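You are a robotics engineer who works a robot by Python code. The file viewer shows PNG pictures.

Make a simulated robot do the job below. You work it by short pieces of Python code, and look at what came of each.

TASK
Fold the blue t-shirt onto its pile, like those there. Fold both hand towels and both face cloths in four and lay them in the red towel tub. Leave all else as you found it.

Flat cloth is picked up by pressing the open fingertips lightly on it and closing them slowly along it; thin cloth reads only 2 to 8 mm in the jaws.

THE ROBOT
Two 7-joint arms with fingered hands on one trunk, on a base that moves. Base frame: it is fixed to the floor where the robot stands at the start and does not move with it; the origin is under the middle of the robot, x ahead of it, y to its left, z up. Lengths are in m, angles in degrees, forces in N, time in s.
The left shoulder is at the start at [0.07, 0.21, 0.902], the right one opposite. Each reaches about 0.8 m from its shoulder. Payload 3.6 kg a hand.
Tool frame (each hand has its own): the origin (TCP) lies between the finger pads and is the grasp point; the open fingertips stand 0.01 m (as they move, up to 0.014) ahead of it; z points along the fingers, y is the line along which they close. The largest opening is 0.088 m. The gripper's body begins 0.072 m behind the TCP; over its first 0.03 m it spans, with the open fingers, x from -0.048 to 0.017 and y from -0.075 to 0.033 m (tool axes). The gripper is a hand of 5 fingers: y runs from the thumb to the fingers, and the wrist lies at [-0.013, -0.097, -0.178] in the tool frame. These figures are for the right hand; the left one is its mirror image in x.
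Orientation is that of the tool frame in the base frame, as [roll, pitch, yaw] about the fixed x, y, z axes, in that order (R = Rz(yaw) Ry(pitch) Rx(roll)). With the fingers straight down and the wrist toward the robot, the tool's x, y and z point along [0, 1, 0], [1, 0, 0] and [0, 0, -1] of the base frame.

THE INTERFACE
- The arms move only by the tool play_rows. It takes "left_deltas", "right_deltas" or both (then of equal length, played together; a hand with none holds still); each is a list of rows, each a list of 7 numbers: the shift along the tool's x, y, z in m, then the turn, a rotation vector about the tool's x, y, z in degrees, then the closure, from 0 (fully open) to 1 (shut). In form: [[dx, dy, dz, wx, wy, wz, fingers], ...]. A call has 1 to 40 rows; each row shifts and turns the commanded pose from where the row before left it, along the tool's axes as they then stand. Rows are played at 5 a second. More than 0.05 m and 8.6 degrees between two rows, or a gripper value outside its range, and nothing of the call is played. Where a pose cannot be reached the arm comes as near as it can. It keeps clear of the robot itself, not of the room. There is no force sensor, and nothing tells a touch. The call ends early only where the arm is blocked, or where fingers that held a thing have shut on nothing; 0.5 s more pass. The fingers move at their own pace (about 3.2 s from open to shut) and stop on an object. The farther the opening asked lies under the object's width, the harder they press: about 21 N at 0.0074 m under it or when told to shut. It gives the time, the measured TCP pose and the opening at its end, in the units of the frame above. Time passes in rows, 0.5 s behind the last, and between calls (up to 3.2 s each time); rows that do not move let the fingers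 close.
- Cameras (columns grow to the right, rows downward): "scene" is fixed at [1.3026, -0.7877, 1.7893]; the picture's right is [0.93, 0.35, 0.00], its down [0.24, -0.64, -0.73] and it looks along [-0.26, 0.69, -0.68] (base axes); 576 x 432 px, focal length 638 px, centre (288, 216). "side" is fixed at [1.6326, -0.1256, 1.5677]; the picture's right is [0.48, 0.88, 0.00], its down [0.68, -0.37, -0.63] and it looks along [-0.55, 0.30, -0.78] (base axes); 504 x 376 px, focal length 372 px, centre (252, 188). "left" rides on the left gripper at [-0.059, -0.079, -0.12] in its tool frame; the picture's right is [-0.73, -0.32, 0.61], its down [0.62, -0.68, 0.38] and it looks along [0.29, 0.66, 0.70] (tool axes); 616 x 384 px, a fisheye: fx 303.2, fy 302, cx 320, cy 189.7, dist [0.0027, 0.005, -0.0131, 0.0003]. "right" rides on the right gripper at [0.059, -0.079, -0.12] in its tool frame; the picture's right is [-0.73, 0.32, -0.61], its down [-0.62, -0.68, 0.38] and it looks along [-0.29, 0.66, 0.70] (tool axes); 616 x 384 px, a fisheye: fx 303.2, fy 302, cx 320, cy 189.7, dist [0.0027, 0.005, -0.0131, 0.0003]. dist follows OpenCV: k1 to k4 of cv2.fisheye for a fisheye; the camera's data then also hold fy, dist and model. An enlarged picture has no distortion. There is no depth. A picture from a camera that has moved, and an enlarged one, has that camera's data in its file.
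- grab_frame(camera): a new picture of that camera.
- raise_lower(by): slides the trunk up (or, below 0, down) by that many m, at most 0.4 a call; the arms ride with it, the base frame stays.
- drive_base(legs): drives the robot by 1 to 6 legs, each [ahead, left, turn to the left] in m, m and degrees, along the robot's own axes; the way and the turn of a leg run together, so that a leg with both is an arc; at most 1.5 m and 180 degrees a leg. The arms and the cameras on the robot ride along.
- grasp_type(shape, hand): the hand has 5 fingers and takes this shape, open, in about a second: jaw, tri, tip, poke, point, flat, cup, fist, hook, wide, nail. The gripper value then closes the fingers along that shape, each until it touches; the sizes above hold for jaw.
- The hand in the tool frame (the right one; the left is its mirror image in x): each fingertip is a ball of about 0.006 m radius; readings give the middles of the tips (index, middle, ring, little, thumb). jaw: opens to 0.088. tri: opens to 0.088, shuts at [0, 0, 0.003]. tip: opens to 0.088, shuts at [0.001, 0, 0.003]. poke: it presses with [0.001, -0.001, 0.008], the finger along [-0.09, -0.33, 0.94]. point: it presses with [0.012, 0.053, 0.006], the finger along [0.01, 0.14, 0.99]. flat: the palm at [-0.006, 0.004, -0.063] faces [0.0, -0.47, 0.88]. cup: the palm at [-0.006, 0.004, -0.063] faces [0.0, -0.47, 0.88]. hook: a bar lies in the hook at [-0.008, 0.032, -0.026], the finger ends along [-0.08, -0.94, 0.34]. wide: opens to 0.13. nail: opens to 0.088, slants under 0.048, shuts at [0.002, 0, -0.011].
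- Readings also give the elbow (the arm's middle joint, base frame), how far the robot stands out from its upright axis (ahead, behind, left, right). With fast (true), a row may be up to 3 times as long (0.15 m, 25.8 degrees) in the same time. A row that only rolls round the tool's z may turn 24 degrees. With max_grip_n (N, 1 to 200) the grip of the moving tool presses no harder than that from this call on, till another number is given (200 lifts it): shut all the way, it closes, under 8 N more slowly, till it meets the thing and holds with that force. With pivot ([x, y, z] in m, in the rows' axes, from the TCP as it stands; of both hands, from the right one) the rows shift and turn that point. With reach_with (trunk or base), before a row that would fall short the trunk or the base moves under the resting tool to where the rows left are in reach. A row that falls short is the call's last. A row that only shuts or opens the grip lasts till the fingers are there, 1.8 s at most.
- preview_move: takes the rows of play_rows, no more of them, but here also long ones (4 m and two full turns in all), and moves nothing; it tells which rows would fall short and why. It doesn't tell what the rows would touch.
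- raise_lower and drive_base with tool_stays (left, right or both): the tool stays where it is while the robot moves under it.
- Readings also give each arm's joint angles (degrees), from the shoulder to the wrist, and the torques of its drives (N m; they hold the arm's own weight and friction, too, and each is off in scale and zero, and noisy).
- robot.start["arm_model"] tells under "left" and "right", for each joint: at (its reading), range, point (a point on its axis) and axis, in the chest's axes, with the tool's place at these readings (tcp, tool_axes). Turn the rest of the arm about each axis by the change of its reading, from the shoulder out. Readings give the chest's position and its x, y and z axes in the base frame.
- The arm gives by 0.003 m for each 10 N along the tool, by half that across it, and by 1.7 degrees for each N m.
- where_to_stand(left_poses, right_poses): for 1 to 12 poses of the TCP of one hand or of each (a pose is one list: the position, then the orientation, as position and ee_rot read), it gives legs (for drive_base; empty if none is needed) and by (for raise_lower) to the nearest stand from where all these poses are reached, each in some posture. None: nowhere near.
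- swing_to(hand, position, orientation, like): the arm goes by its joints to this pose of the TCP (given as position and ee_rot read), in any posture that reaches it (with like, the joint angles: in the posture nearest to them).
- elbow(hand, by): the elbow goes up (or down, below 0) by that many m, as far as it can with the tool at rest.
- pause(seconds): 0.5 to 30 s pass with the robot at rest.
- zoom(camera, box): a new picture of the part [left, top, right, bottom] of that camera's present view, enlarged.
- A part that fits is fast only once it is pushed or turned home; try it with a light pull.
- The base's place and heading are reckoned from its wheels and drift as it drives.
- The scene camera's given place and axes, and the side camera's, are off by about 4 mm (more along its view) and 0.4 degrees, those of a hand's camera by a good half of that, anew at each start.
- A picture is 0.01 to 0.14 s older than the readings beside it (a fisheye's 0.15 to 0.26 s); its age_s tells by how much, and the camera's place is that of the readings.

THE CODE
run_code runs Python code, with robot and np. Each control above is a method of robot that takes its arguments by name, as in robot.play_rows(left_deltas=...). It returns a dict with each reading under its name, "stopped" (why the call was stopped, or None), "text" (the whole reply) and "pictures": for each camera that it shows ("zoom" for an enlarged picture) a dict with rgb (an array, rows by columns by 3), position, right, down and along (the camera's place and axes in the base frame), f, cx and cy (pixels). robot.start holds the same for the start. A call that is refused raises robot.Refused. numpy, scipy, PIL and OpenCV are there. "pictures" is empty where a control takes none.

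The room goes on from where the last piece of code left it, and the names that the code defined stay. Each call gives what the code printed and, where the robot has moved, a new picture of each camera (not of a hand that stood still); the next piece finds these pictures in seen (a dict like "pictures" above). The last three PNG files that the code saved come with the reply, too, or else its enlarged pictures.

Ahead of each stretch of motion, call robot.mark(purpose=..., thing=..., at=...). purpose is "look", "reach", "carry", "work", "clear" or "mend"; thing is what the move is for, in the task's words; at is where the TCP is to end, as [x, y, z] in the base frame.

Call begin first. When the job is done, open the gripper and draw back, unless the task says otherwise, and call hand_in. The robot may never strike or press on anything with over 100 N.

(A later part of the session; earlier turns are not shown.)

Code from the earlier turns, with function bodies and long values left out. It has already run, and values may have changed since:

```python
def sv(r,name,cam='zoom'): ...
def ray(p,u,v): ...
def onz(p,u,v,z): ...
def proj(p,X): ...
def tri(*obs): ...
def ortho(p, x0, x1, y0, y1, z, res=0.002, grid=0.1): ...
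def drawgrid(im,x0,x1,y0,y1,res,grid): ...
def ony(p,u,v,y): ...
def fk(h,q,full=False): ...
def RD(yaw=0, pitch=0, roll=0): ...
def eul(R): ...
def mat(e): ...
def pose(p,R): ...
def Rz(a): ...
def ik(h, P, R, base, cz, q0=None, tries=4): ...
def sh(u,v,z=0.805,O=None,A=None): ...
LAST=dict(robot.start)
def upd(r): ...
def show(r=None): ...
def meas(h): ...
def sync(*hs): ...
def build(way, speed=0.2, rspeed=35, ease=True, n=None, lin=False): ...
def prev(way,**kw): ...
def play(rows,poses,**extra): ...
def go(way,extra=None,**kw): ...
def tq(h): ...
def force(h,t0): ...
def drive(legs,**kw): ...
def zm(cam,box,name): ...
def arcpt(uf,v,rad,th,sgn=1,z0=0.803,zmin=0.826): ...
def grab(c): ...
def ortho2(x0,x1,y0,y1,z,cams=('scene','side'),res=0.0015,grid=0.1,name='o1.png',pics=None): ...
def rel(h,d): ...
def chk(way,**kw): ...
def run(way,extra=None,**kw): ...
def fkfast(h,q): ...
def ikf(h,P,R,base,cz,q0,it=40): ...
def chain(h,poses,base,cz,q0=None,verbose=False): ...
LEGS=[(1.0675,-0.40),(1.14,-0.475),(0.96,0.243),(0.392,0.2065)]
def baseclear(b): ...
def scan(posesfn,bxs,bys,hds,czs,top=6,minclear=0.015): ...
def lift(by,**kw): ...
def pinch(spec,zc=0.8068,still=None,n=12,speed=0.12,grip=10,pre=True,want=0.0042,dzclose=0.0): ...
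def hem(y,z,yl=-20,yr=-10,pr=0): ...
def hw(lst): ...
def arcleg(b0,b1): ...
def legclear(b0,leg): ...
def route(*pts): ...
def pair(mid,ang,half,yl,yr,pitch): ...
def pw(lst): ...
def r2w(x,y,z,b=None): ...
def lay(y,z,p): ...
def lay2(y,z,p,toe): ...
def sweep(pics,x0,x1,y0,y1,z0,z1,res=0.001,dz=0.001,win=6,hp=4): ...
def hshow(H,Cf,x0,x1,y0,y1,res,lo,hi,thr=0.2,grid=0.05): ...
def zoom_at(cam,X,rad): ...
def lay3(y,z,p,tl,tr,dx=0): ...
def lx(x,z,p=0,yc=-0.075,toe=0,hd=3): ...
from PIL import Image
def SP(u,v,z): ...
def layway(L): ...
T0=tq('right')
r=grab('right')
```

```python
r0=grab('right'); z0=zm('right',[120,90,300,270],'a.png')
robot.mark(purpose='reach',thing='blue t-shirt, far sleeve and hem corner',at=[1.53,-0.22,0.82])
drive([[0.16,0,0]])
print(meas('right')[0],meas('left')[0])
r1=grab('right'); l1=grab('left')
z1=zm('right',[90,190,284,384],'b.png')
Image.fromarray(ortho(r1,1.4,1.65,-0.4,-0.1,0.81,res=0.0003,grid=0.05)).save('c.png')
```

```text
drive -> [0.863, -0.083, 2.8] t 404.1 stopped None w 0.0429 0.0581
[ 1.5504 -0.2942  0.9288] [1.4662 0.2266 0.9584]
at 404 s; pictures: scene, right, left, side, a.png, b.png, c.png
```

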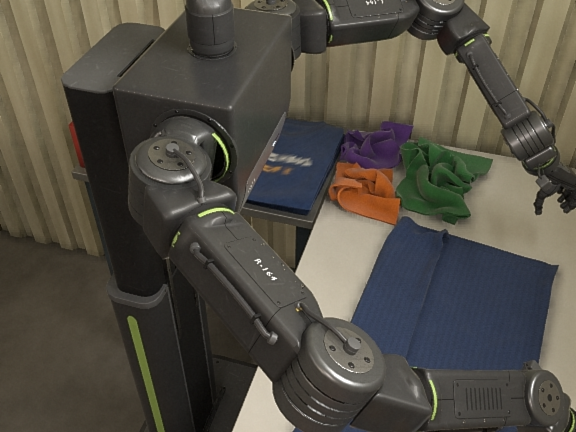

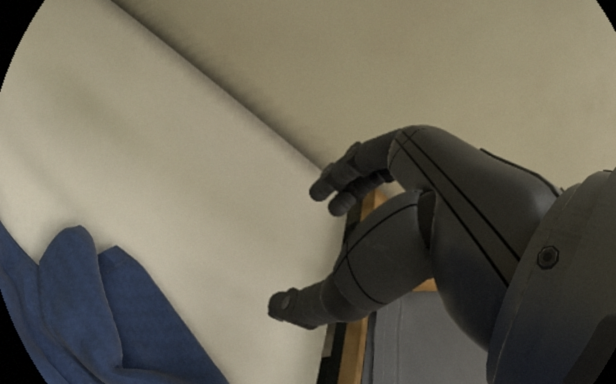

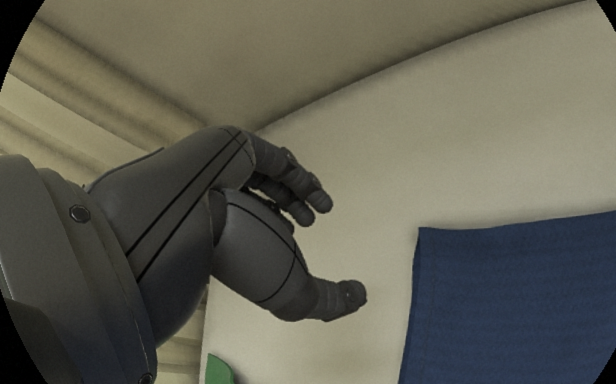

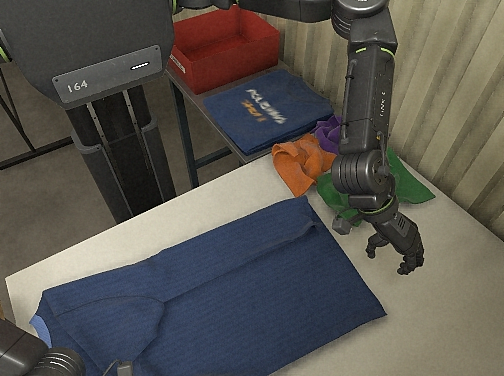

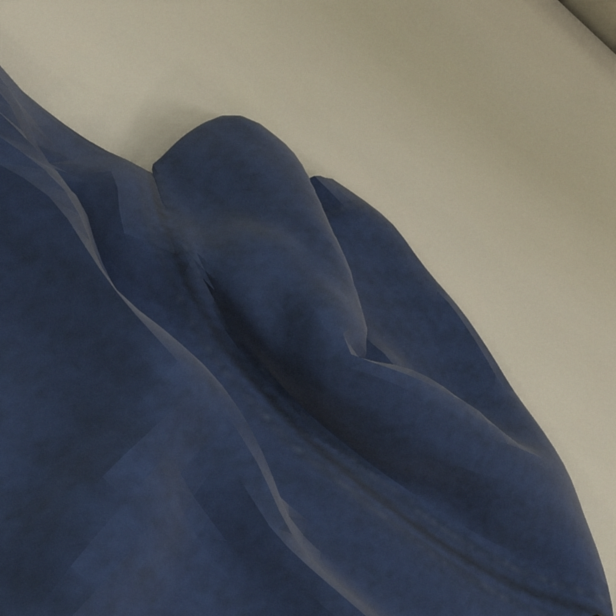

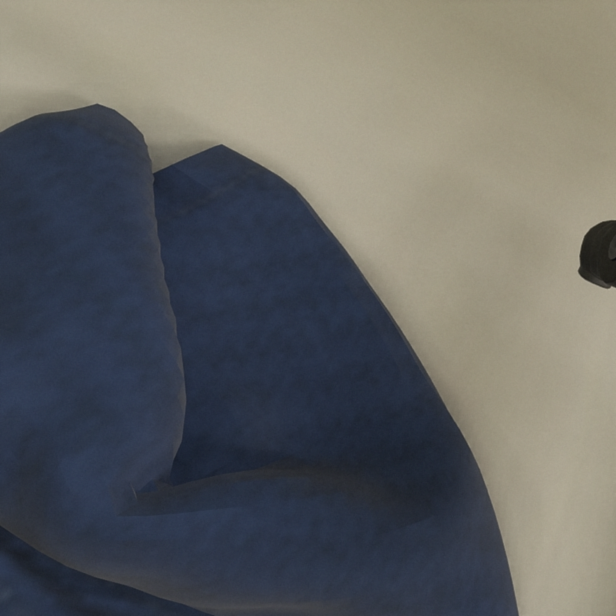

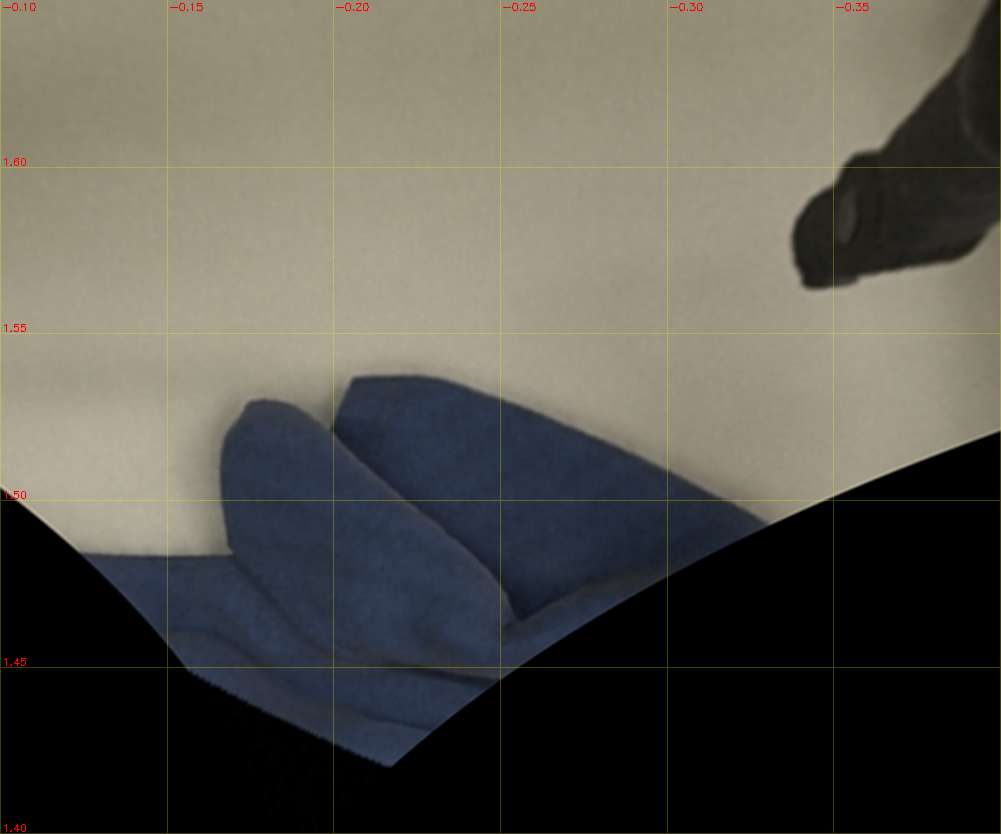

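```python
Image.fromarray(ortho(l1,1.35,1.6,0.1,0.35,0.806,res=0.0003,grid=0.05)).save('a.png')
ortho2(1.0,1.7,-0.5,0.45,0.803,cams=('side',),res=0.001,grid=0.05,name='c.png')
b=np.array(LAST['robot x, y, heading'])
chain('right',[((1.525,-0.226,0.808),RD(15)),((1.56,-0.28,0.85),RD(-5)),((1.41,-0.29,0.99),RD(-5)),((1.3,-0.285,0.9),RD(-5,-5)),((1.21,-0.28,0.825),RD(-5,-5))],b,1.28,verbose=True)
chain('left',[((1.505,0.24,0.808),RD(-5)),((1.44,0.245,0.87),RD(-5)),((1.37,0.25,0.82),RD(-5))],b,1.28,verbose=True)
```

```text
right [ 1.525 -0.226  0.808] mg 26 [  67.   21. -110.   46. -115.   21. -140.] elbow [ 1.21 -0.36  1.15]
right [ 1.56 -0.28  0.85] mg 24 [  69.   23. -105.   44. -122.   33. -124.] elbow [ 1.22 -0.37  1.17]
right [ 1.41 -0.29  0.99] mg 22 [  91.   55. -113.  111. -137.   59.  -97.] elbow [ 1.15 -0.52  1.27]
right [ 1.3   -0.285  0.9  ] mg 10 [  75.   59. -114.  123. -154.   63.  -84.] elbow [ 1.12 -0.53  1.22]
right [ 1.21  -0.28   0.825] mg -36 [  63.   56. -124.  126. -164.   68.  -67.] elbow [ 1.11 -0.52  1.18]
left [1.505 0.24  0.808] mg 19 [  64.   29. -105.   39.   92.  -18.    8.] elbow [1.16 0.27 1.15]
left [1.44  0.245 0.87 ] mg 44 [  70.   51. -103.   78.   52.  -28.   47.] elbow [1.11 0.36 1.2 ]
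left [1.37 0.25 0.82] mg 51 [ 56.  58. -96.  87.  31. -28.  60.] elbow [1.06 0.38 1.17]
at 404 s; pictures: a.png, c.png
```

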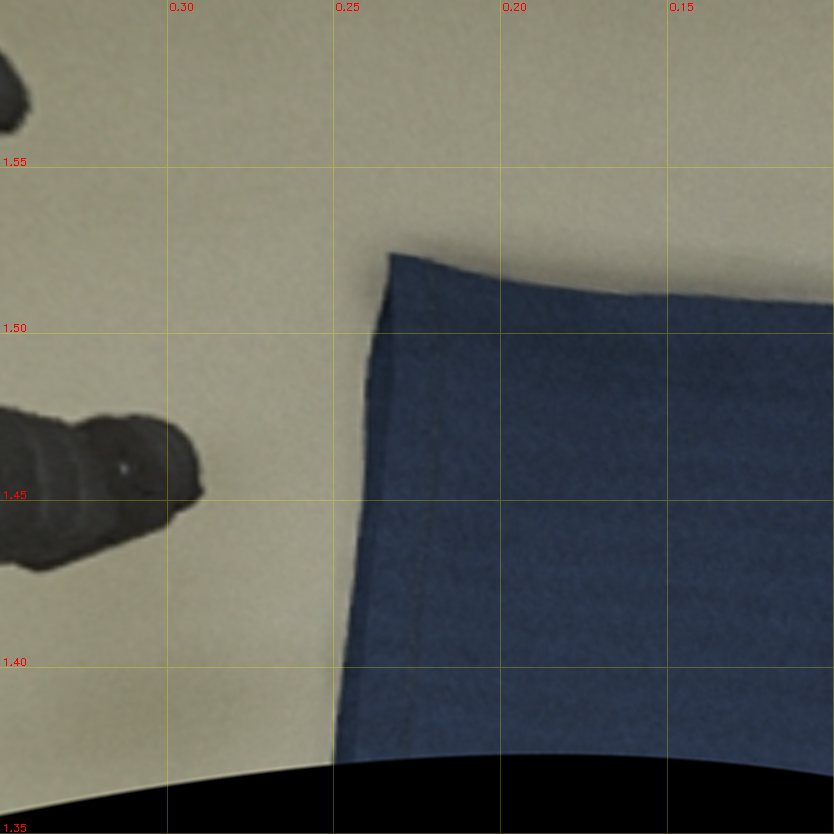

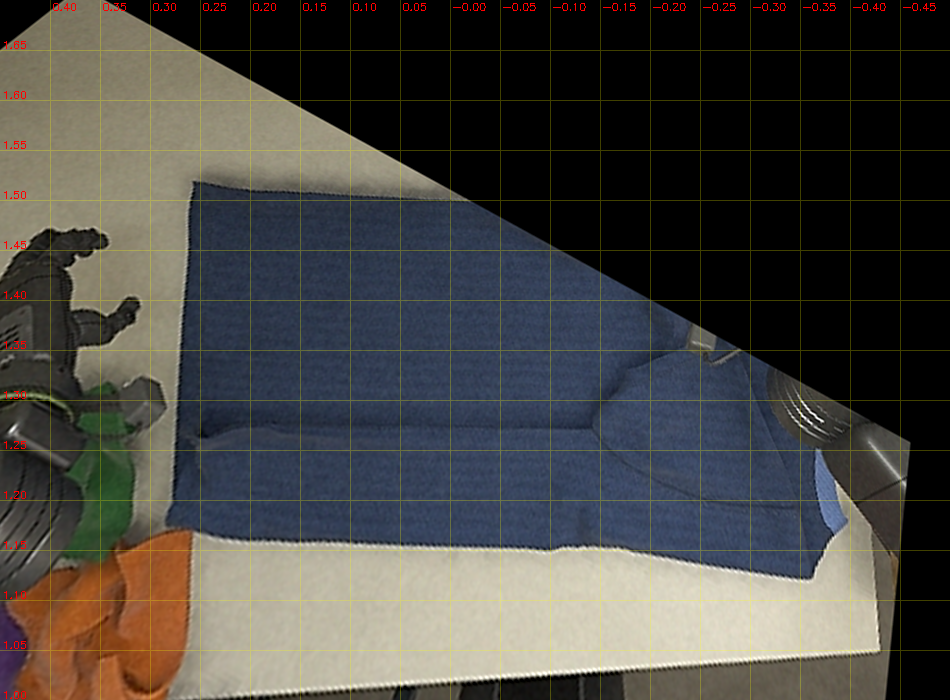

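```python
robot.mark(purpose='reach',thing='blue t-shirt, far cuff and hem corner',at=[1.526,-0.226,0.808])
run({'right':[((1.527,-0.23,0.865),RD(20),0.55)],'left':[((1.503,0.212,0.865),RD(-3),0.5)]},speed=0.15)
pinch({'right':((1.527,-0.226),RD(20)),'left':((1.507,0.212),RD(-3))},zc=0.8068,still={'right':-1,'left':-1},grip=12,pre=False)
zm('right',[200,150,380,330],'a.png'); zm('left',[250,150,430,330],'b.png')
```

```text
t 406.6 err mm {'right': [-1.0, 0.3, 0.6], 'left': [-0.3, 0.5, 0.5]} w 0.0433 0.0398
t 408.5 err mm {'right': [-1.5, 0.0, 0.3], 'left': [0.6, 0.3, 1.0]} w 0.0433 0.0398
t 409.7 err mm {'right': [-1.8, 0.5, 4.1], 'left': [-0.5, -0.5, 4.2]} w 0.0433 0.0402
press {'right': array([-7.6, -2.5, 18. ]), 'left': array([-3.1, -0.3,  9.8])}
t 412.7 err mm {'right': [-0.2, 0.3, 2.6], 'left': [0.7, 0.1, 3.0]} w 0.009 0.0078
closed {'right': array([-1. , -0.9,  8.4]), 'left': array([ 0. , -0. ,  5.5])}
right [1.512, -0.2311, 0.8094] [[0.0059, 0.0076, 0.0034], [-0.008, 0.0077, 0.0013], [-0.0209, -0.0041, -0.0548], [-0.0309, -0.004, -0.0592], [0.001, -0.0031, -0.0002]]
left [1.4897, 0.213, 0.8098] [[-0.0048, 0.0103, 0.0031], [0.009, 0.0085, 0.0031], [0.023, 0.0067, 0.0004], [0.0363, 0.008, -0.0106], [-0.0008, -0.0045, 0.0]]
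at 413 s; pictures: scene, right, left, side, a.png, b.png
```

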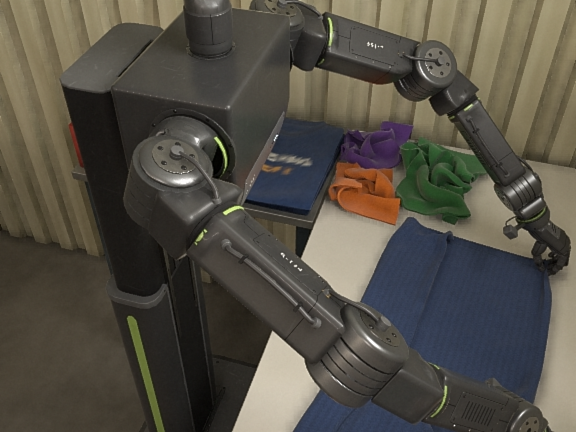

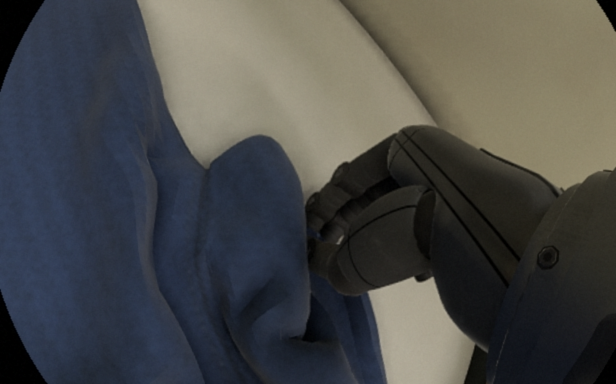

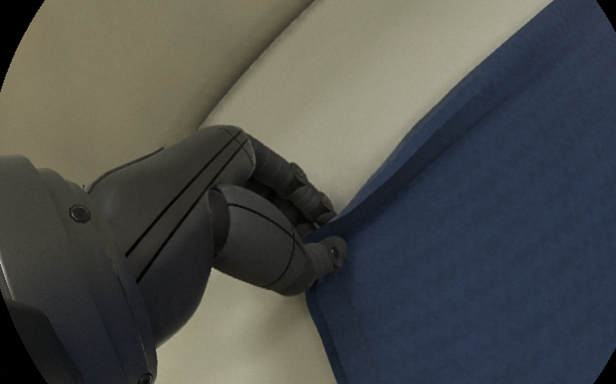

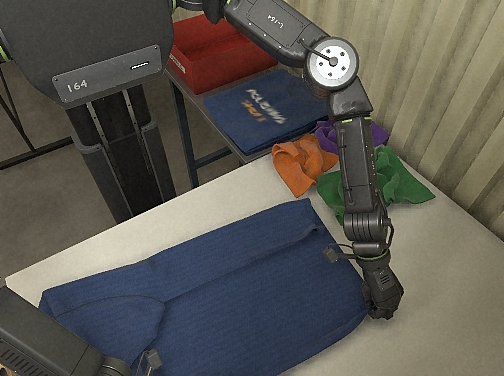

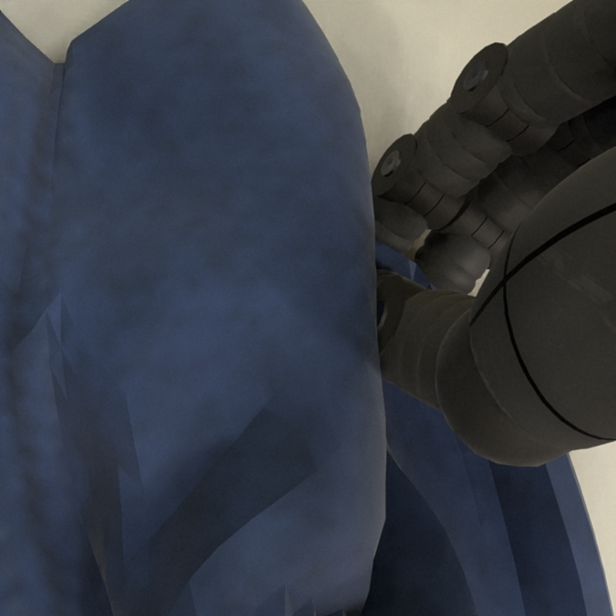

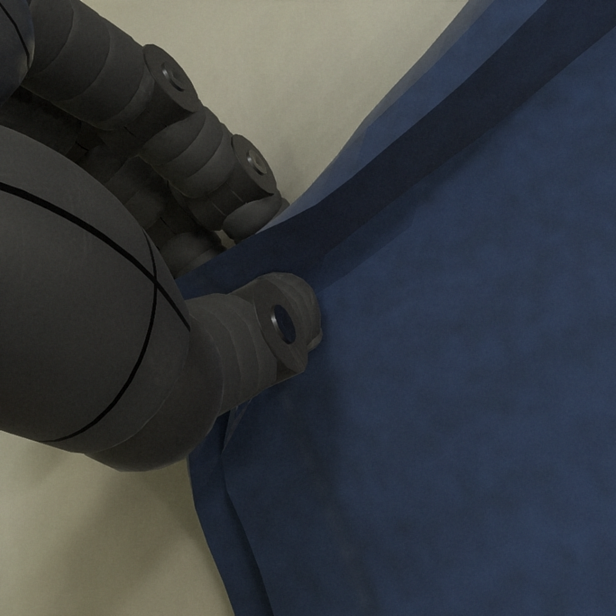

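```python
robot.mark(purpose='work',thing='blue t-shirt, far side fold',at=[1.24,-0.29,0.83])
run({'right':[((1.53,-0.255,0.825),RD(10),None),((1.565,-0.30,0.85),RD(-10),None)],'left':[((1.492,0.213,0.82),None,None),((1.495,0.215,0.83),None,None)]},speed=0.1)
Image.fromarray(ortho(grab('right'),1.35,1.65,-0.42,-0.05,0.81,res=0.0004,grid=0.05)).save('a.png')
```

```text
t 414.7 err mm {'right': [-1.4, 0.1, 0.8], 'left': [-0.1, -0.4, 1.2]} w 0.0062 0.0074
at 415 s; pictures: scene, right, left, side, a.png
```

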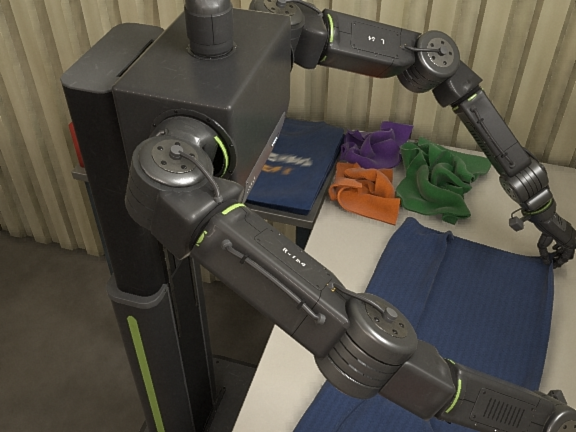

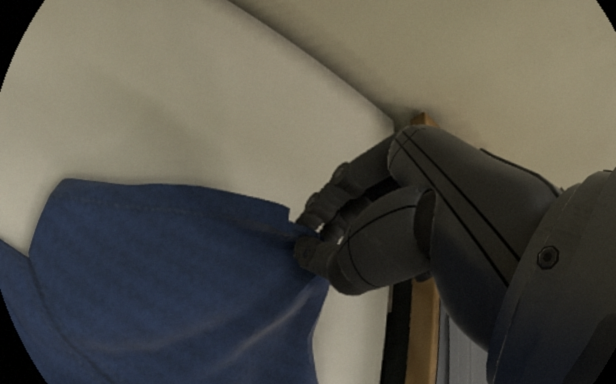

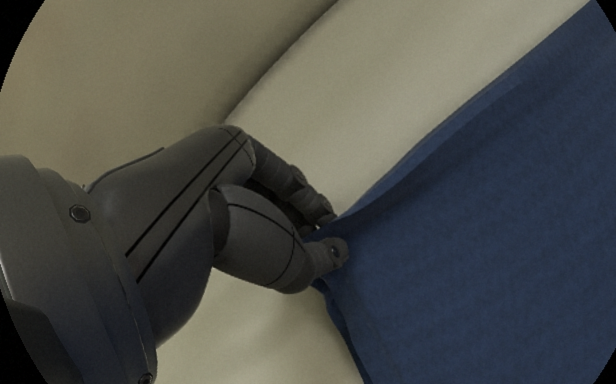

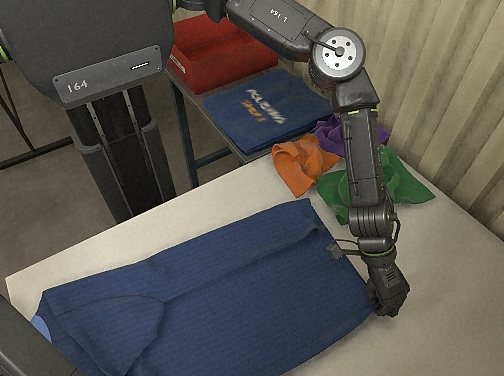

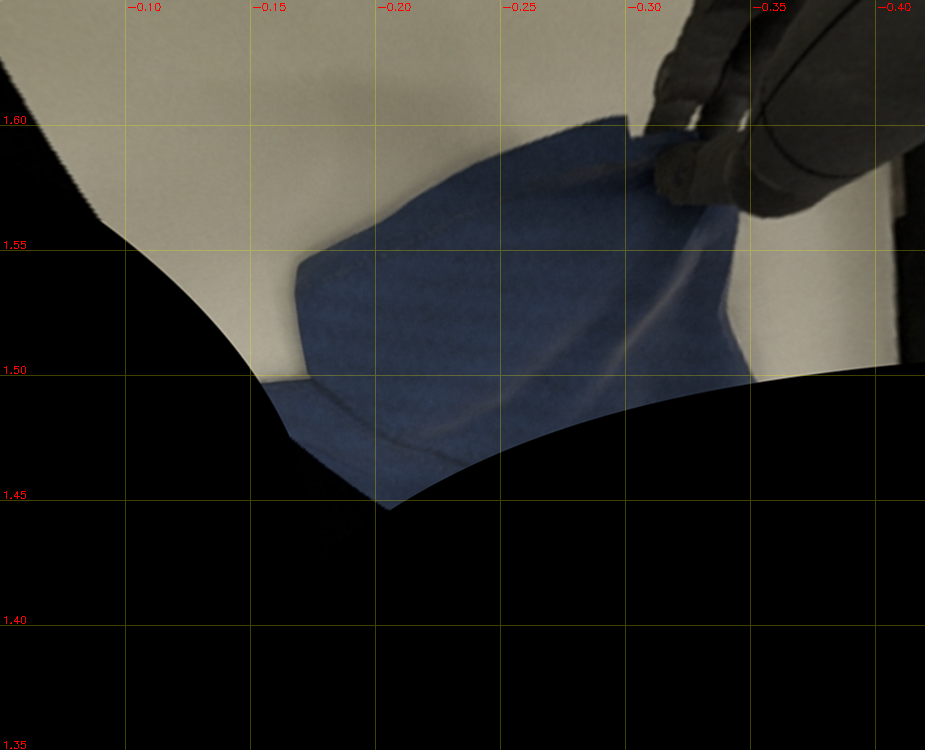

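```python
run({'right':[((1.515,-0.30,0.94),RD(-6),None)],'left':[((1.49,0.215,0.842),None,None)]},speed=0.12)
drive([[-0.08,0,0]])
print(meas('right')[0],meas('left')[0])
run({'right':[((1.36,-0.298,0.91),RD(-5),None),((1.27,-0.292,0.84),RD(-4),None)],'left':[((1.405,0.214,0.835),None,None),((1.40,0.216,0.826),None,None)]},speed=0.12)
ortho2(1.0,1.6,-0.5,0.35,0.803,name='c.png',res=0.0012,grid=0.05)
```

```text
t 416.7 err mm {'right': [-2.9, 0.5, 1.1], 'left': [-0.2, -0.6, 0.4]} w 0.0062 0.0074
drive -> [0.7823, -0.087, 2.8] t 418.7 stopped None w 0.0062 0.0074
[ 1.433  -0.3034  0.9405] [1.4097 0.2105 0.8427]
t 422.2 err mm {'right': [-0.1, 0.3, 0.1], 'left': [-0.3, 0.2, 0.2]} w 0.0062 0.0074
at 422 s; pictures: scene, right, left, side, c.png
```

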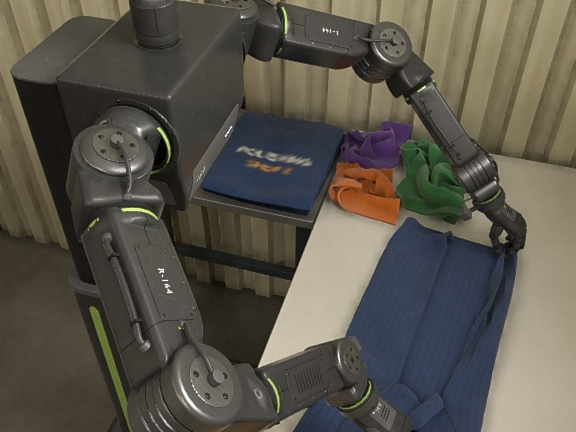

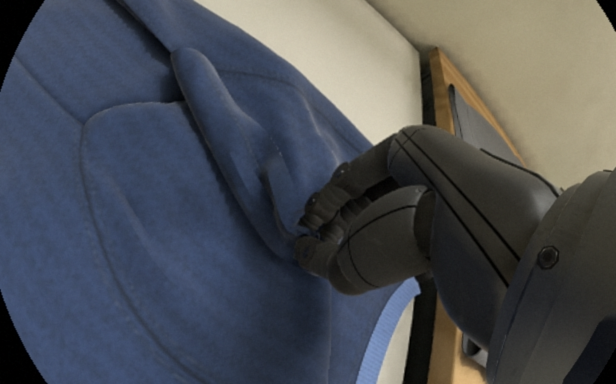

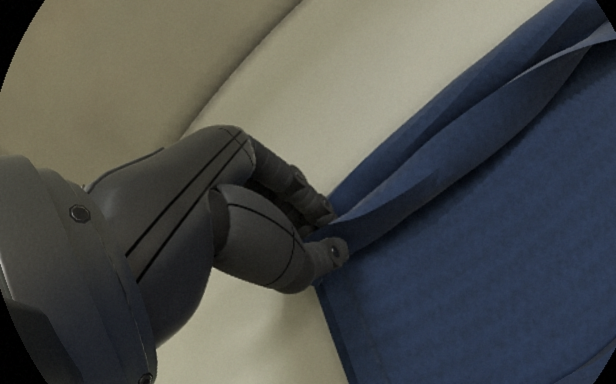

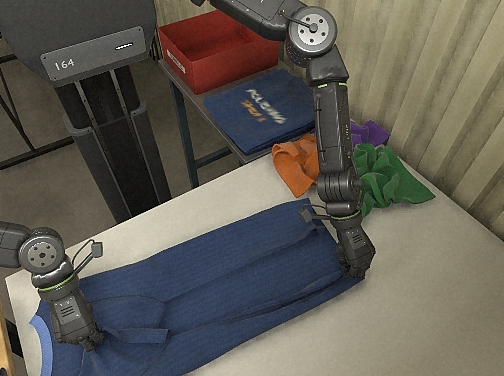

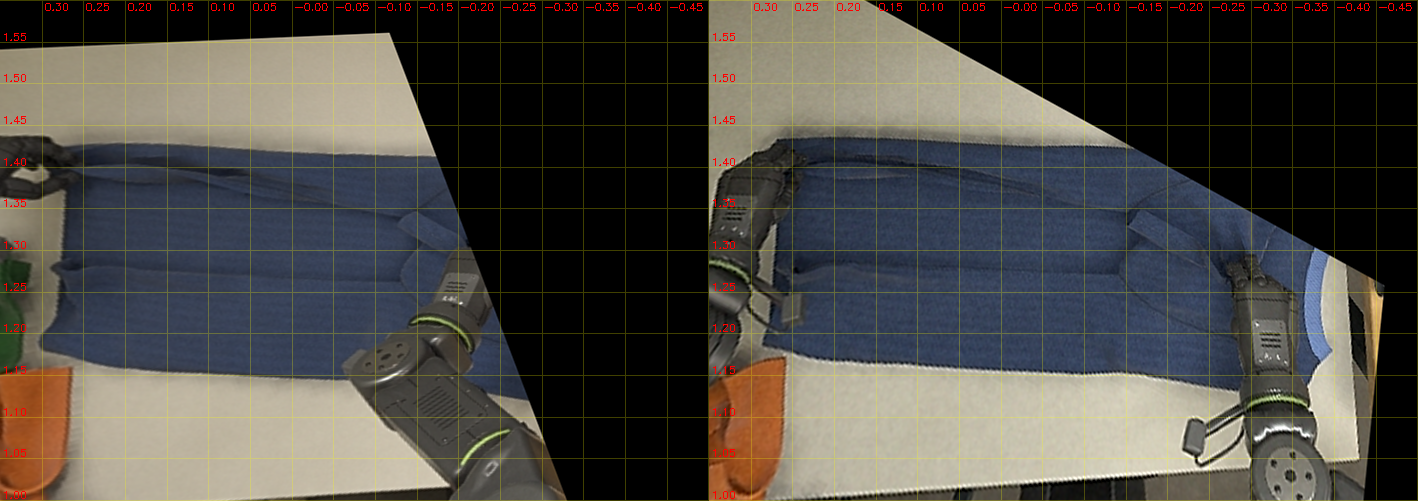

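```python
r=grab('right')
Image.fromarray(ortho(r,1.15,1.55,-0.47,-0.02,0.81,res=0.0005,grid=0.05)).save('a.png')
zm('side',[20,270,200,376],'b.png'); zm('left',[280,60,560,340],'c.png')
```

```text
at 422 s; pictures: a.png, b.png, c.png
```

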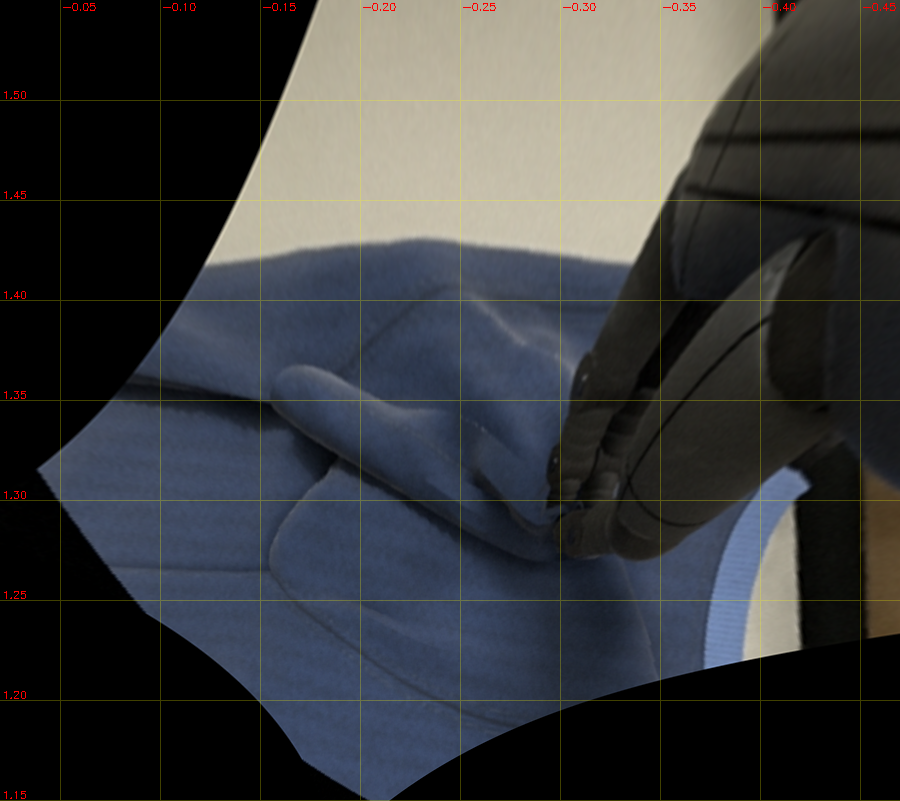

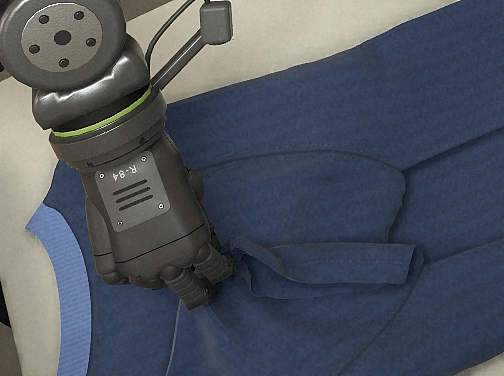

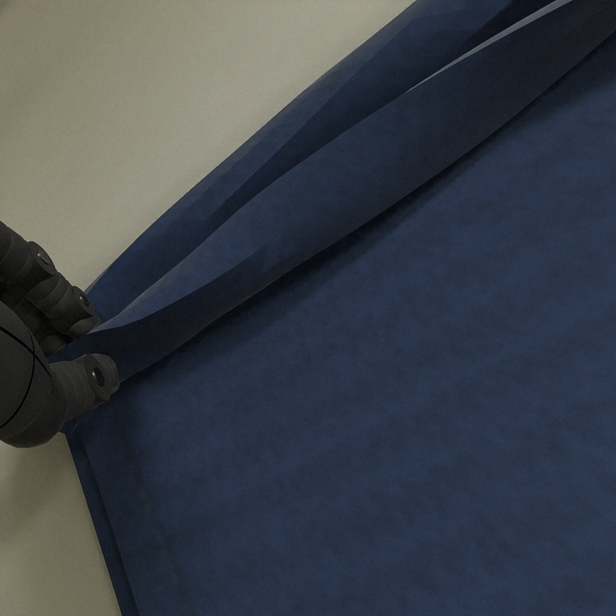

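```python
run({'right':[((1.21,-0.288,0.83),RD(-4),None)]},speed=0.08)
r=grab('right'); Image.fromarray(ortho(r,1.15,1.55,-0.47,-0.02,0.81,res=0.0006,grid=0.05)).save('a.png')
ortho2(1.0,1.6,-0.5,0.35,0.803,name='c.png',res=0.0012,grid=0.05)
```

```text
right hand would fall short: row 1, 3, 4, 5 (row 1: joint 5 at its end (1 is at the shoulder); short by 0.004 m and 0.0 degrees; another posture of the arm reaches the last pose; with reach_with the robot looks for a place from which the rows are in reach)
right fingertips at the last pose, as now bent (base frame): [[1.219, -0.281, 0.827], [1.217, -0.296, 0.828], [1.205, -0.308, 0.885], [1.204, -0.318, 0.89], [1.208, -0.286, 0.83]]
Traceback (most recent call last):
  File "code133", line 1, in <module>
    run({'right':[((1.21,-0.288,0.83),RD(-4),None)]},speed=0.08)
    ~~~^^^^^^^^^^^^^^^^^^^^^^^^^^^^^^^^^^^^^^^^^^^^^^^^^^^^^^^^^
  File "code29", line 15, in run
    if not ok: raise RuntimeError('not in reach')
               ^^^^^^^^^^^^^^^^^^^^^^^^^^^^^^^^^^
RuntimeError: not in reach
at 422 s; pictures: scene, side
```

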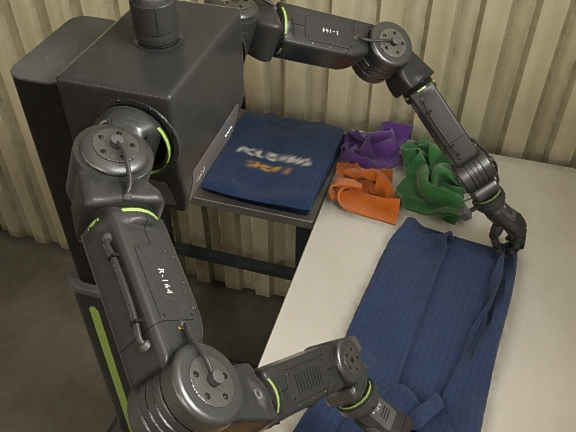

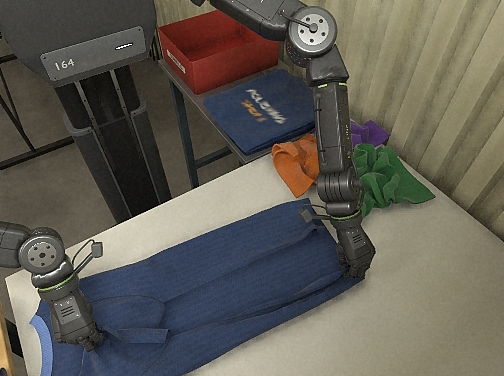

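```python
print(LAST['right_joint angles'])
for R,nm in [(RD(-4,-12),'p-12'),(RD(-20,0),'y-20'),(RD(12,0),'y12'),(RD(-15,-10),'y-15p-10'),(RD(10,-10),'y10p-10'),(RD(-4,-5,10),'r10'),(RD(-4,-5,-10),'r-10')]:
    print(nm,chk({'right':[((1.21,-0.288,0.83),R,None)]},speed=0.08)[0])
```

```text
[68.7, 51.8, -114.7, 106.1, -164.1, 53.7, -79.4]
p-12 True
right hand would fall short: row 1, 3 (row 1: joint 5 at its end (1 is at the shoulder); short by 0.004 m and 1.0 degrees; another posture of the arm reaches the last pose; with reach_with the robot looks for a place from which the rows are in reach)
right fingertips at the last pose, as now bent (base frame): [[1.221, -0.284, 0.827], [1.214, -0.298, 0.828], [1.2, -0.306, 0.885], [1.196, -0.316, 0.89], [1.208, -0.286, 0.83]]
y-20 False
right hand would fall short: row 1, 2, 3 (row 1: joint 5 at its end (1 is at the shoulder); short by 0.005 m and 1.0 degrees; another posture of the arm reaches the last pose; with reach_with the robot looks for a place from which the rows are in reach)
right fingertips at the last pose, as now bent (base frame): [[1.217, -0.279, 0.827], [1.219, -0.294, 0.828], [1.211, -0.309, 0.885], [1.213, -0.319, 0.89], [1.207, -0.288, 0.83]]
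y12 False
y-15p-10 True
y10p-10 True
r10 True
r-10 True
at 422 s; pictures: scene, side
```

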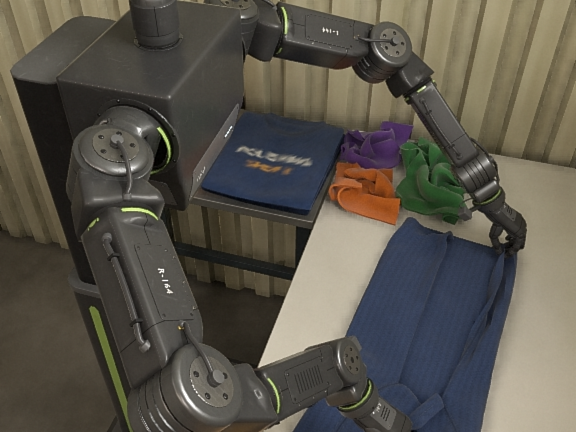

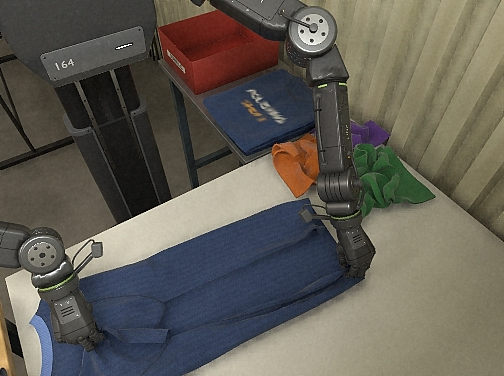

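```python
run({'right':[((1.21,-0.288,0.83),RD(-4,-12),None)]},speed=0.08)
r=grab('right'); Image.fromarray(ortho(r,1.1,1.5,-0.47,-0.02,0.81,res=0.0006,grid=0.05)).save('a.png')
ortho2(1.0,1.6,-0.5,0.35,0.803,name='c.png',res=0.0012,grid=0.05)
```

```text
t 424.0 err mm {'right': [0.1, 0.2, -0.4]} w 0.0062 0.0074
at 424 s; pictures: scene, right, side, a.png, c.png
```

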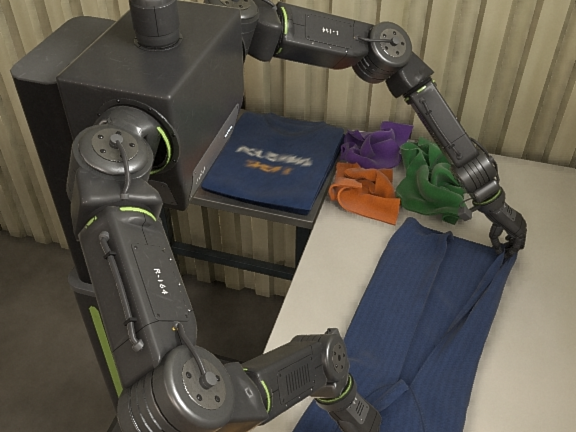

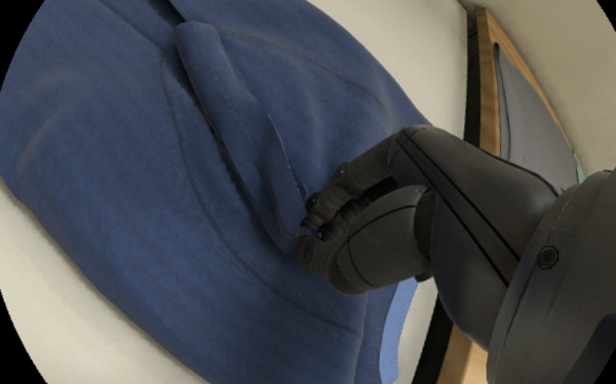

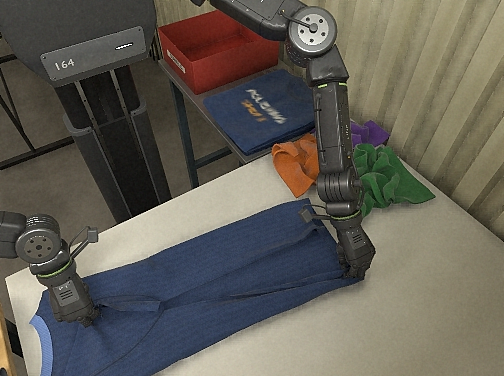

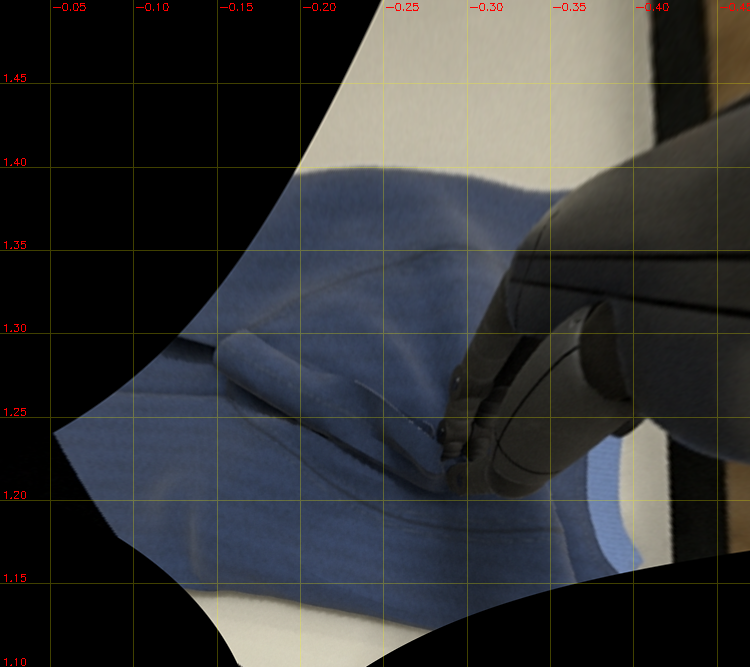

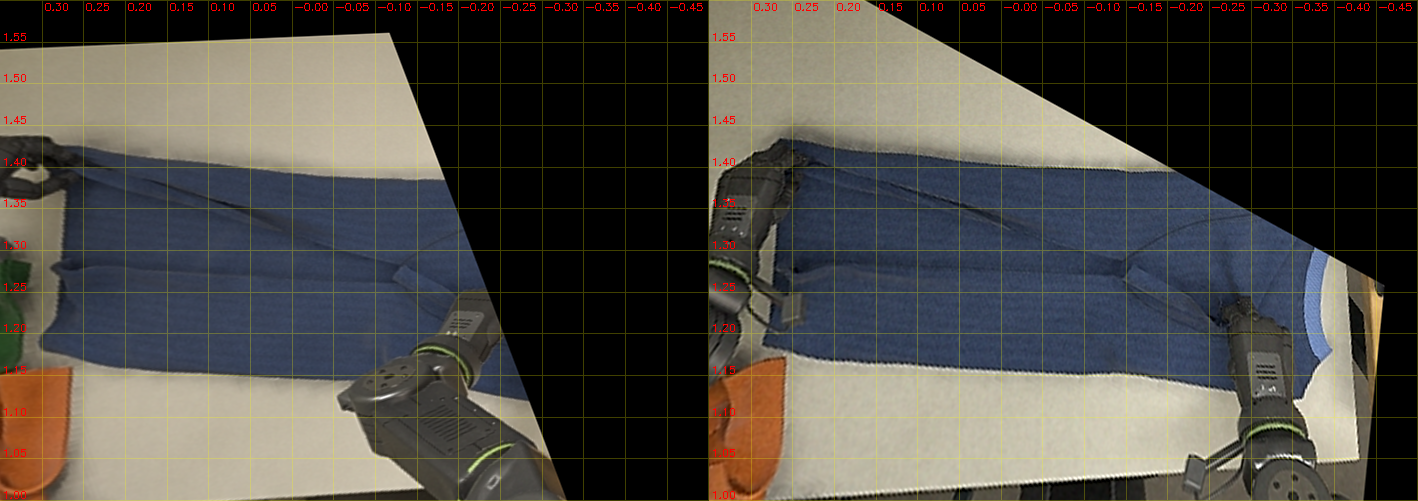

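```python
robot.mark(purpose='clear',thing='blue t-shirt',at=[1.2,-0.27,0.95])
run({'right':[((1.197,-0.287,0.828),None,0.65)],'left':[((1.384,0.217,0.824),None,0.6)]},n=6,ease=False)
run({'right':[((1.178,-0.283,0.829),None,None),((1.172,-0.28,0.87),None,None),((1.22,-0.2,0.97),RD(15,-5),0.5)],
     'left':[((1.352,0.218,0.822),None,None),((1.34,0.22,0.86),None,None),((1.27,0.2,0.96),RD(45,0),0.5)]},speed=0.14)
ortho2(1.0,1.6,-0.5,0.35,0.803,name='c.png',res=0.0012,grid=0.05)
import itertools
def two(mid,ang,half,yaw,z,pitch=0):
    e=np.array([np.sin(np.radians(ang)),-np.cos(np.radians(ang))])
    return {'left':(np.r_[np.array(mid)-half*e,z],RD(yaw,pitch)),'right':(np.r_[np.array(mid)+half*e,z],RD(yaw,pitch))}
def sets(L): return {h:[p[h] for p in L] for h in ('left','right')}
for yaw in [85,72]:
    print('start yaw',yaw)
    scan(sets([two((1.305,0.238),85,0.09,yaw,0.81),two((1.30,0.33),85,0.09,yaw,0.92),two((1.29,0.1),85,0.09,yaw,1.08)]),[0.78,0.82,0.86,0.9],[-0.16,-0.12,-0.08,-0.04],[15,25,35,45,55],[1.1,1.19,1.28],top=5)
```

```text
t 425.9 err mm {'right': [-0.5, 0.4, -0.6], 'left': [-0.6, 0.3, 0.2]} w 0.0316 0.0312
t 429.0 err mm {'right': [-0.4, 0.6, -0.4], 'left': [-0.9, 0.6, 0.2]} w 0.0429 0.0433
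start yaw 85
   (-8, [3, -8], 0.86, -0.12, 55, 1.1, 0.043)
   (-9, [0, -9], 0.86, -0.08, 55, 1.1, 0.024)
   (-9, [0, -9], 0.86, -0.12, 55, 1.19, 0.043)
   (-13, [-13, -11], 0.86, -0.08, 55, 1.19, 0.024)
   (-23, [4, -23], 0.86, -0.16, 55, 1.1, 0.02)
start yaw 72
   (10, [10, 14], 0.86, -0.16, 55, 1.1, 0.02)
   (10, [10, 12], 0.86, -0.12, 45, 1.19, 0.032)
   (9, [9, 16], 0.86, -0.16, 55, 1.19, 0.02)
   (8, [8, 11], 0.86, -0.12, 45, 1.1, 0.032)
   (8, [8, 10], 0.86, -0.12, 55, 1.1, 0.043)
at 429 s; pictures: scene, right, left, side, c.png
```

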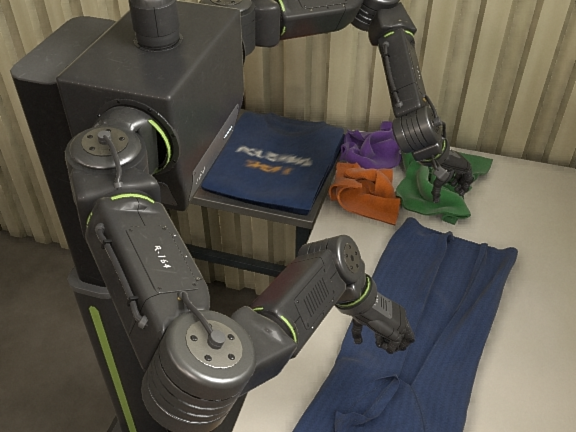

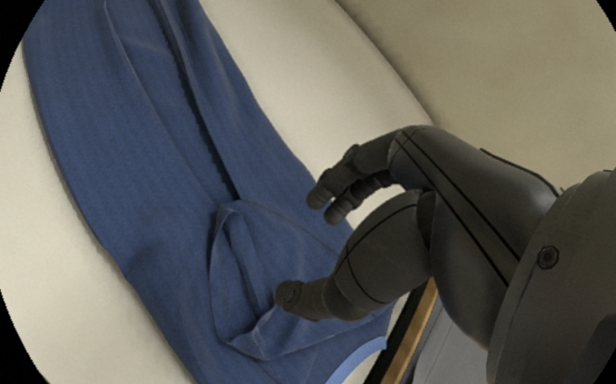

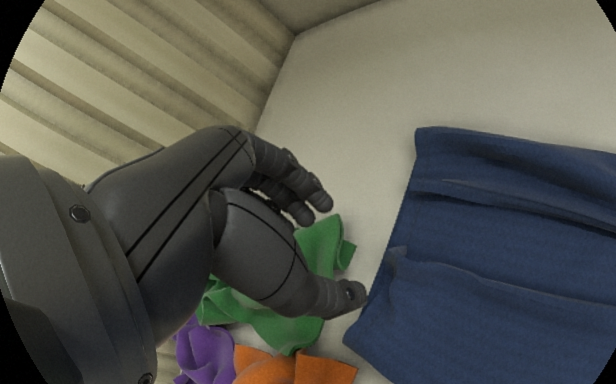

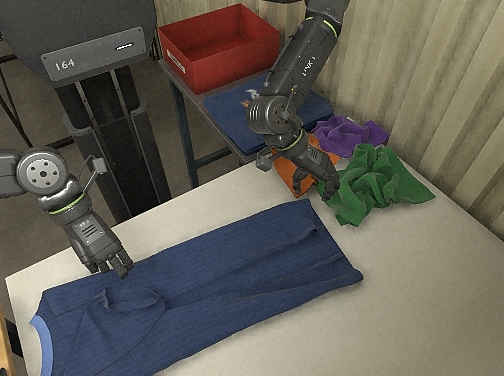

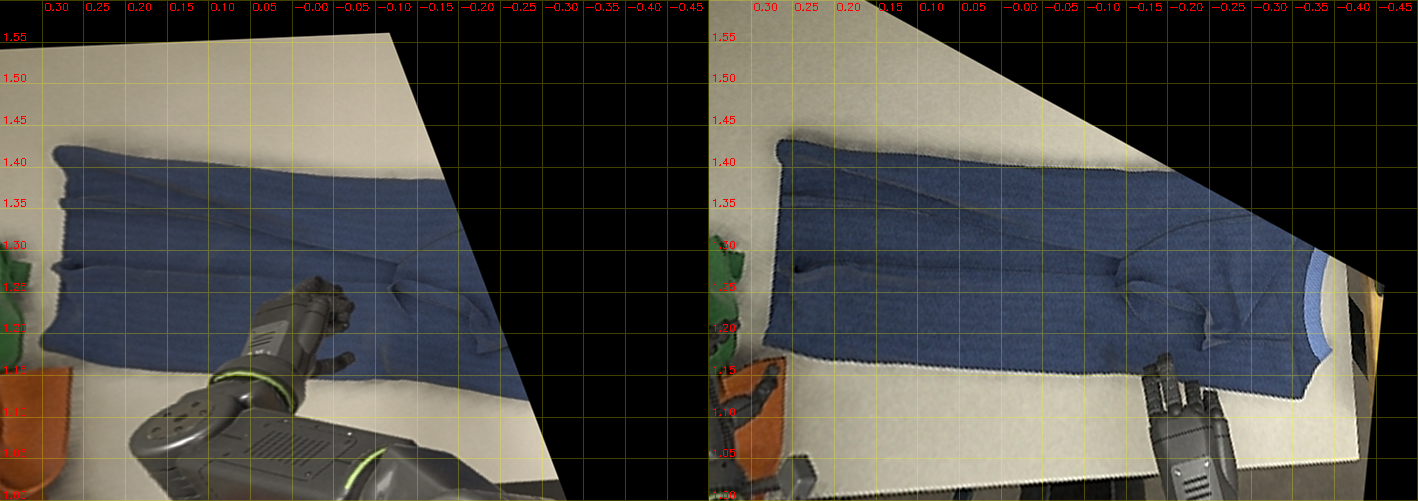

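```python
l=grab('left'); Image.fromarray(ortho(l,1.1,1.5,0.1,0.4,0.808,res=0.0004,grid=0.05)).save('a.png')
r=grab('right'); Image.fromarray(ortho(r,1.08,1.45,-0.47,-0.05,0.808,res=0.0005,grid=0.05)).save('b.png')
for yaw in [85,75]:
    print('end yaw',yaw)
    scan(sets([two((1.285,0.03),85,0.09,yaw,1.12),two((1.27,-0.14),85,0.09,yaw,0.96),two((1.26,-0.28),85,0.09,yaw,0.81)]),[0.74,0.78,0.82],[-0.65,-0.6,-0.55,-0.5,-0.45,-0.4],[25,35,45,55,70],[1.1,1.19],top=5)
print(LEGS)
```

```text
end yaw 85
   (-85, [-3, -85], 0.82, -0.6, 45, 1.1, 0.017)
   (-88, [7, -88], 0.82, -0.6, 45, 1.19, 0.017)
   (-119, [1, -119], 0.78, -0.55, 35, 1.1, 0.024)
   (-120, [6, -120], 0.78, -0.55, 35, 1.19, 0.024)
   (-120, [2, -120], 0.82, -0.6, 35, 1.1, 0.019)
end yaw 75
   (-83, [4, -83], 0.74, -0.5, 35, 1.1, 0.028)
   (-85, [5, -85], 0.74, -0.5, 35, 1.19, 0.028)
   (-88, [2, -88], 0.74, -0.45, 25, 1.1, 0.02)
   (-88, [-2, -88], 0.74, -0.55, 45, 1.19, 0.04)
   (-96, [-5, -96], 0.78, -0.6, 45, 1.19, 0.045)
[(1.0675, -0.4), (1.14, -0.475), (0.96, 0.243), (0.392, 0.2065)]
at 429 s; pictures: a.png, b.png
```

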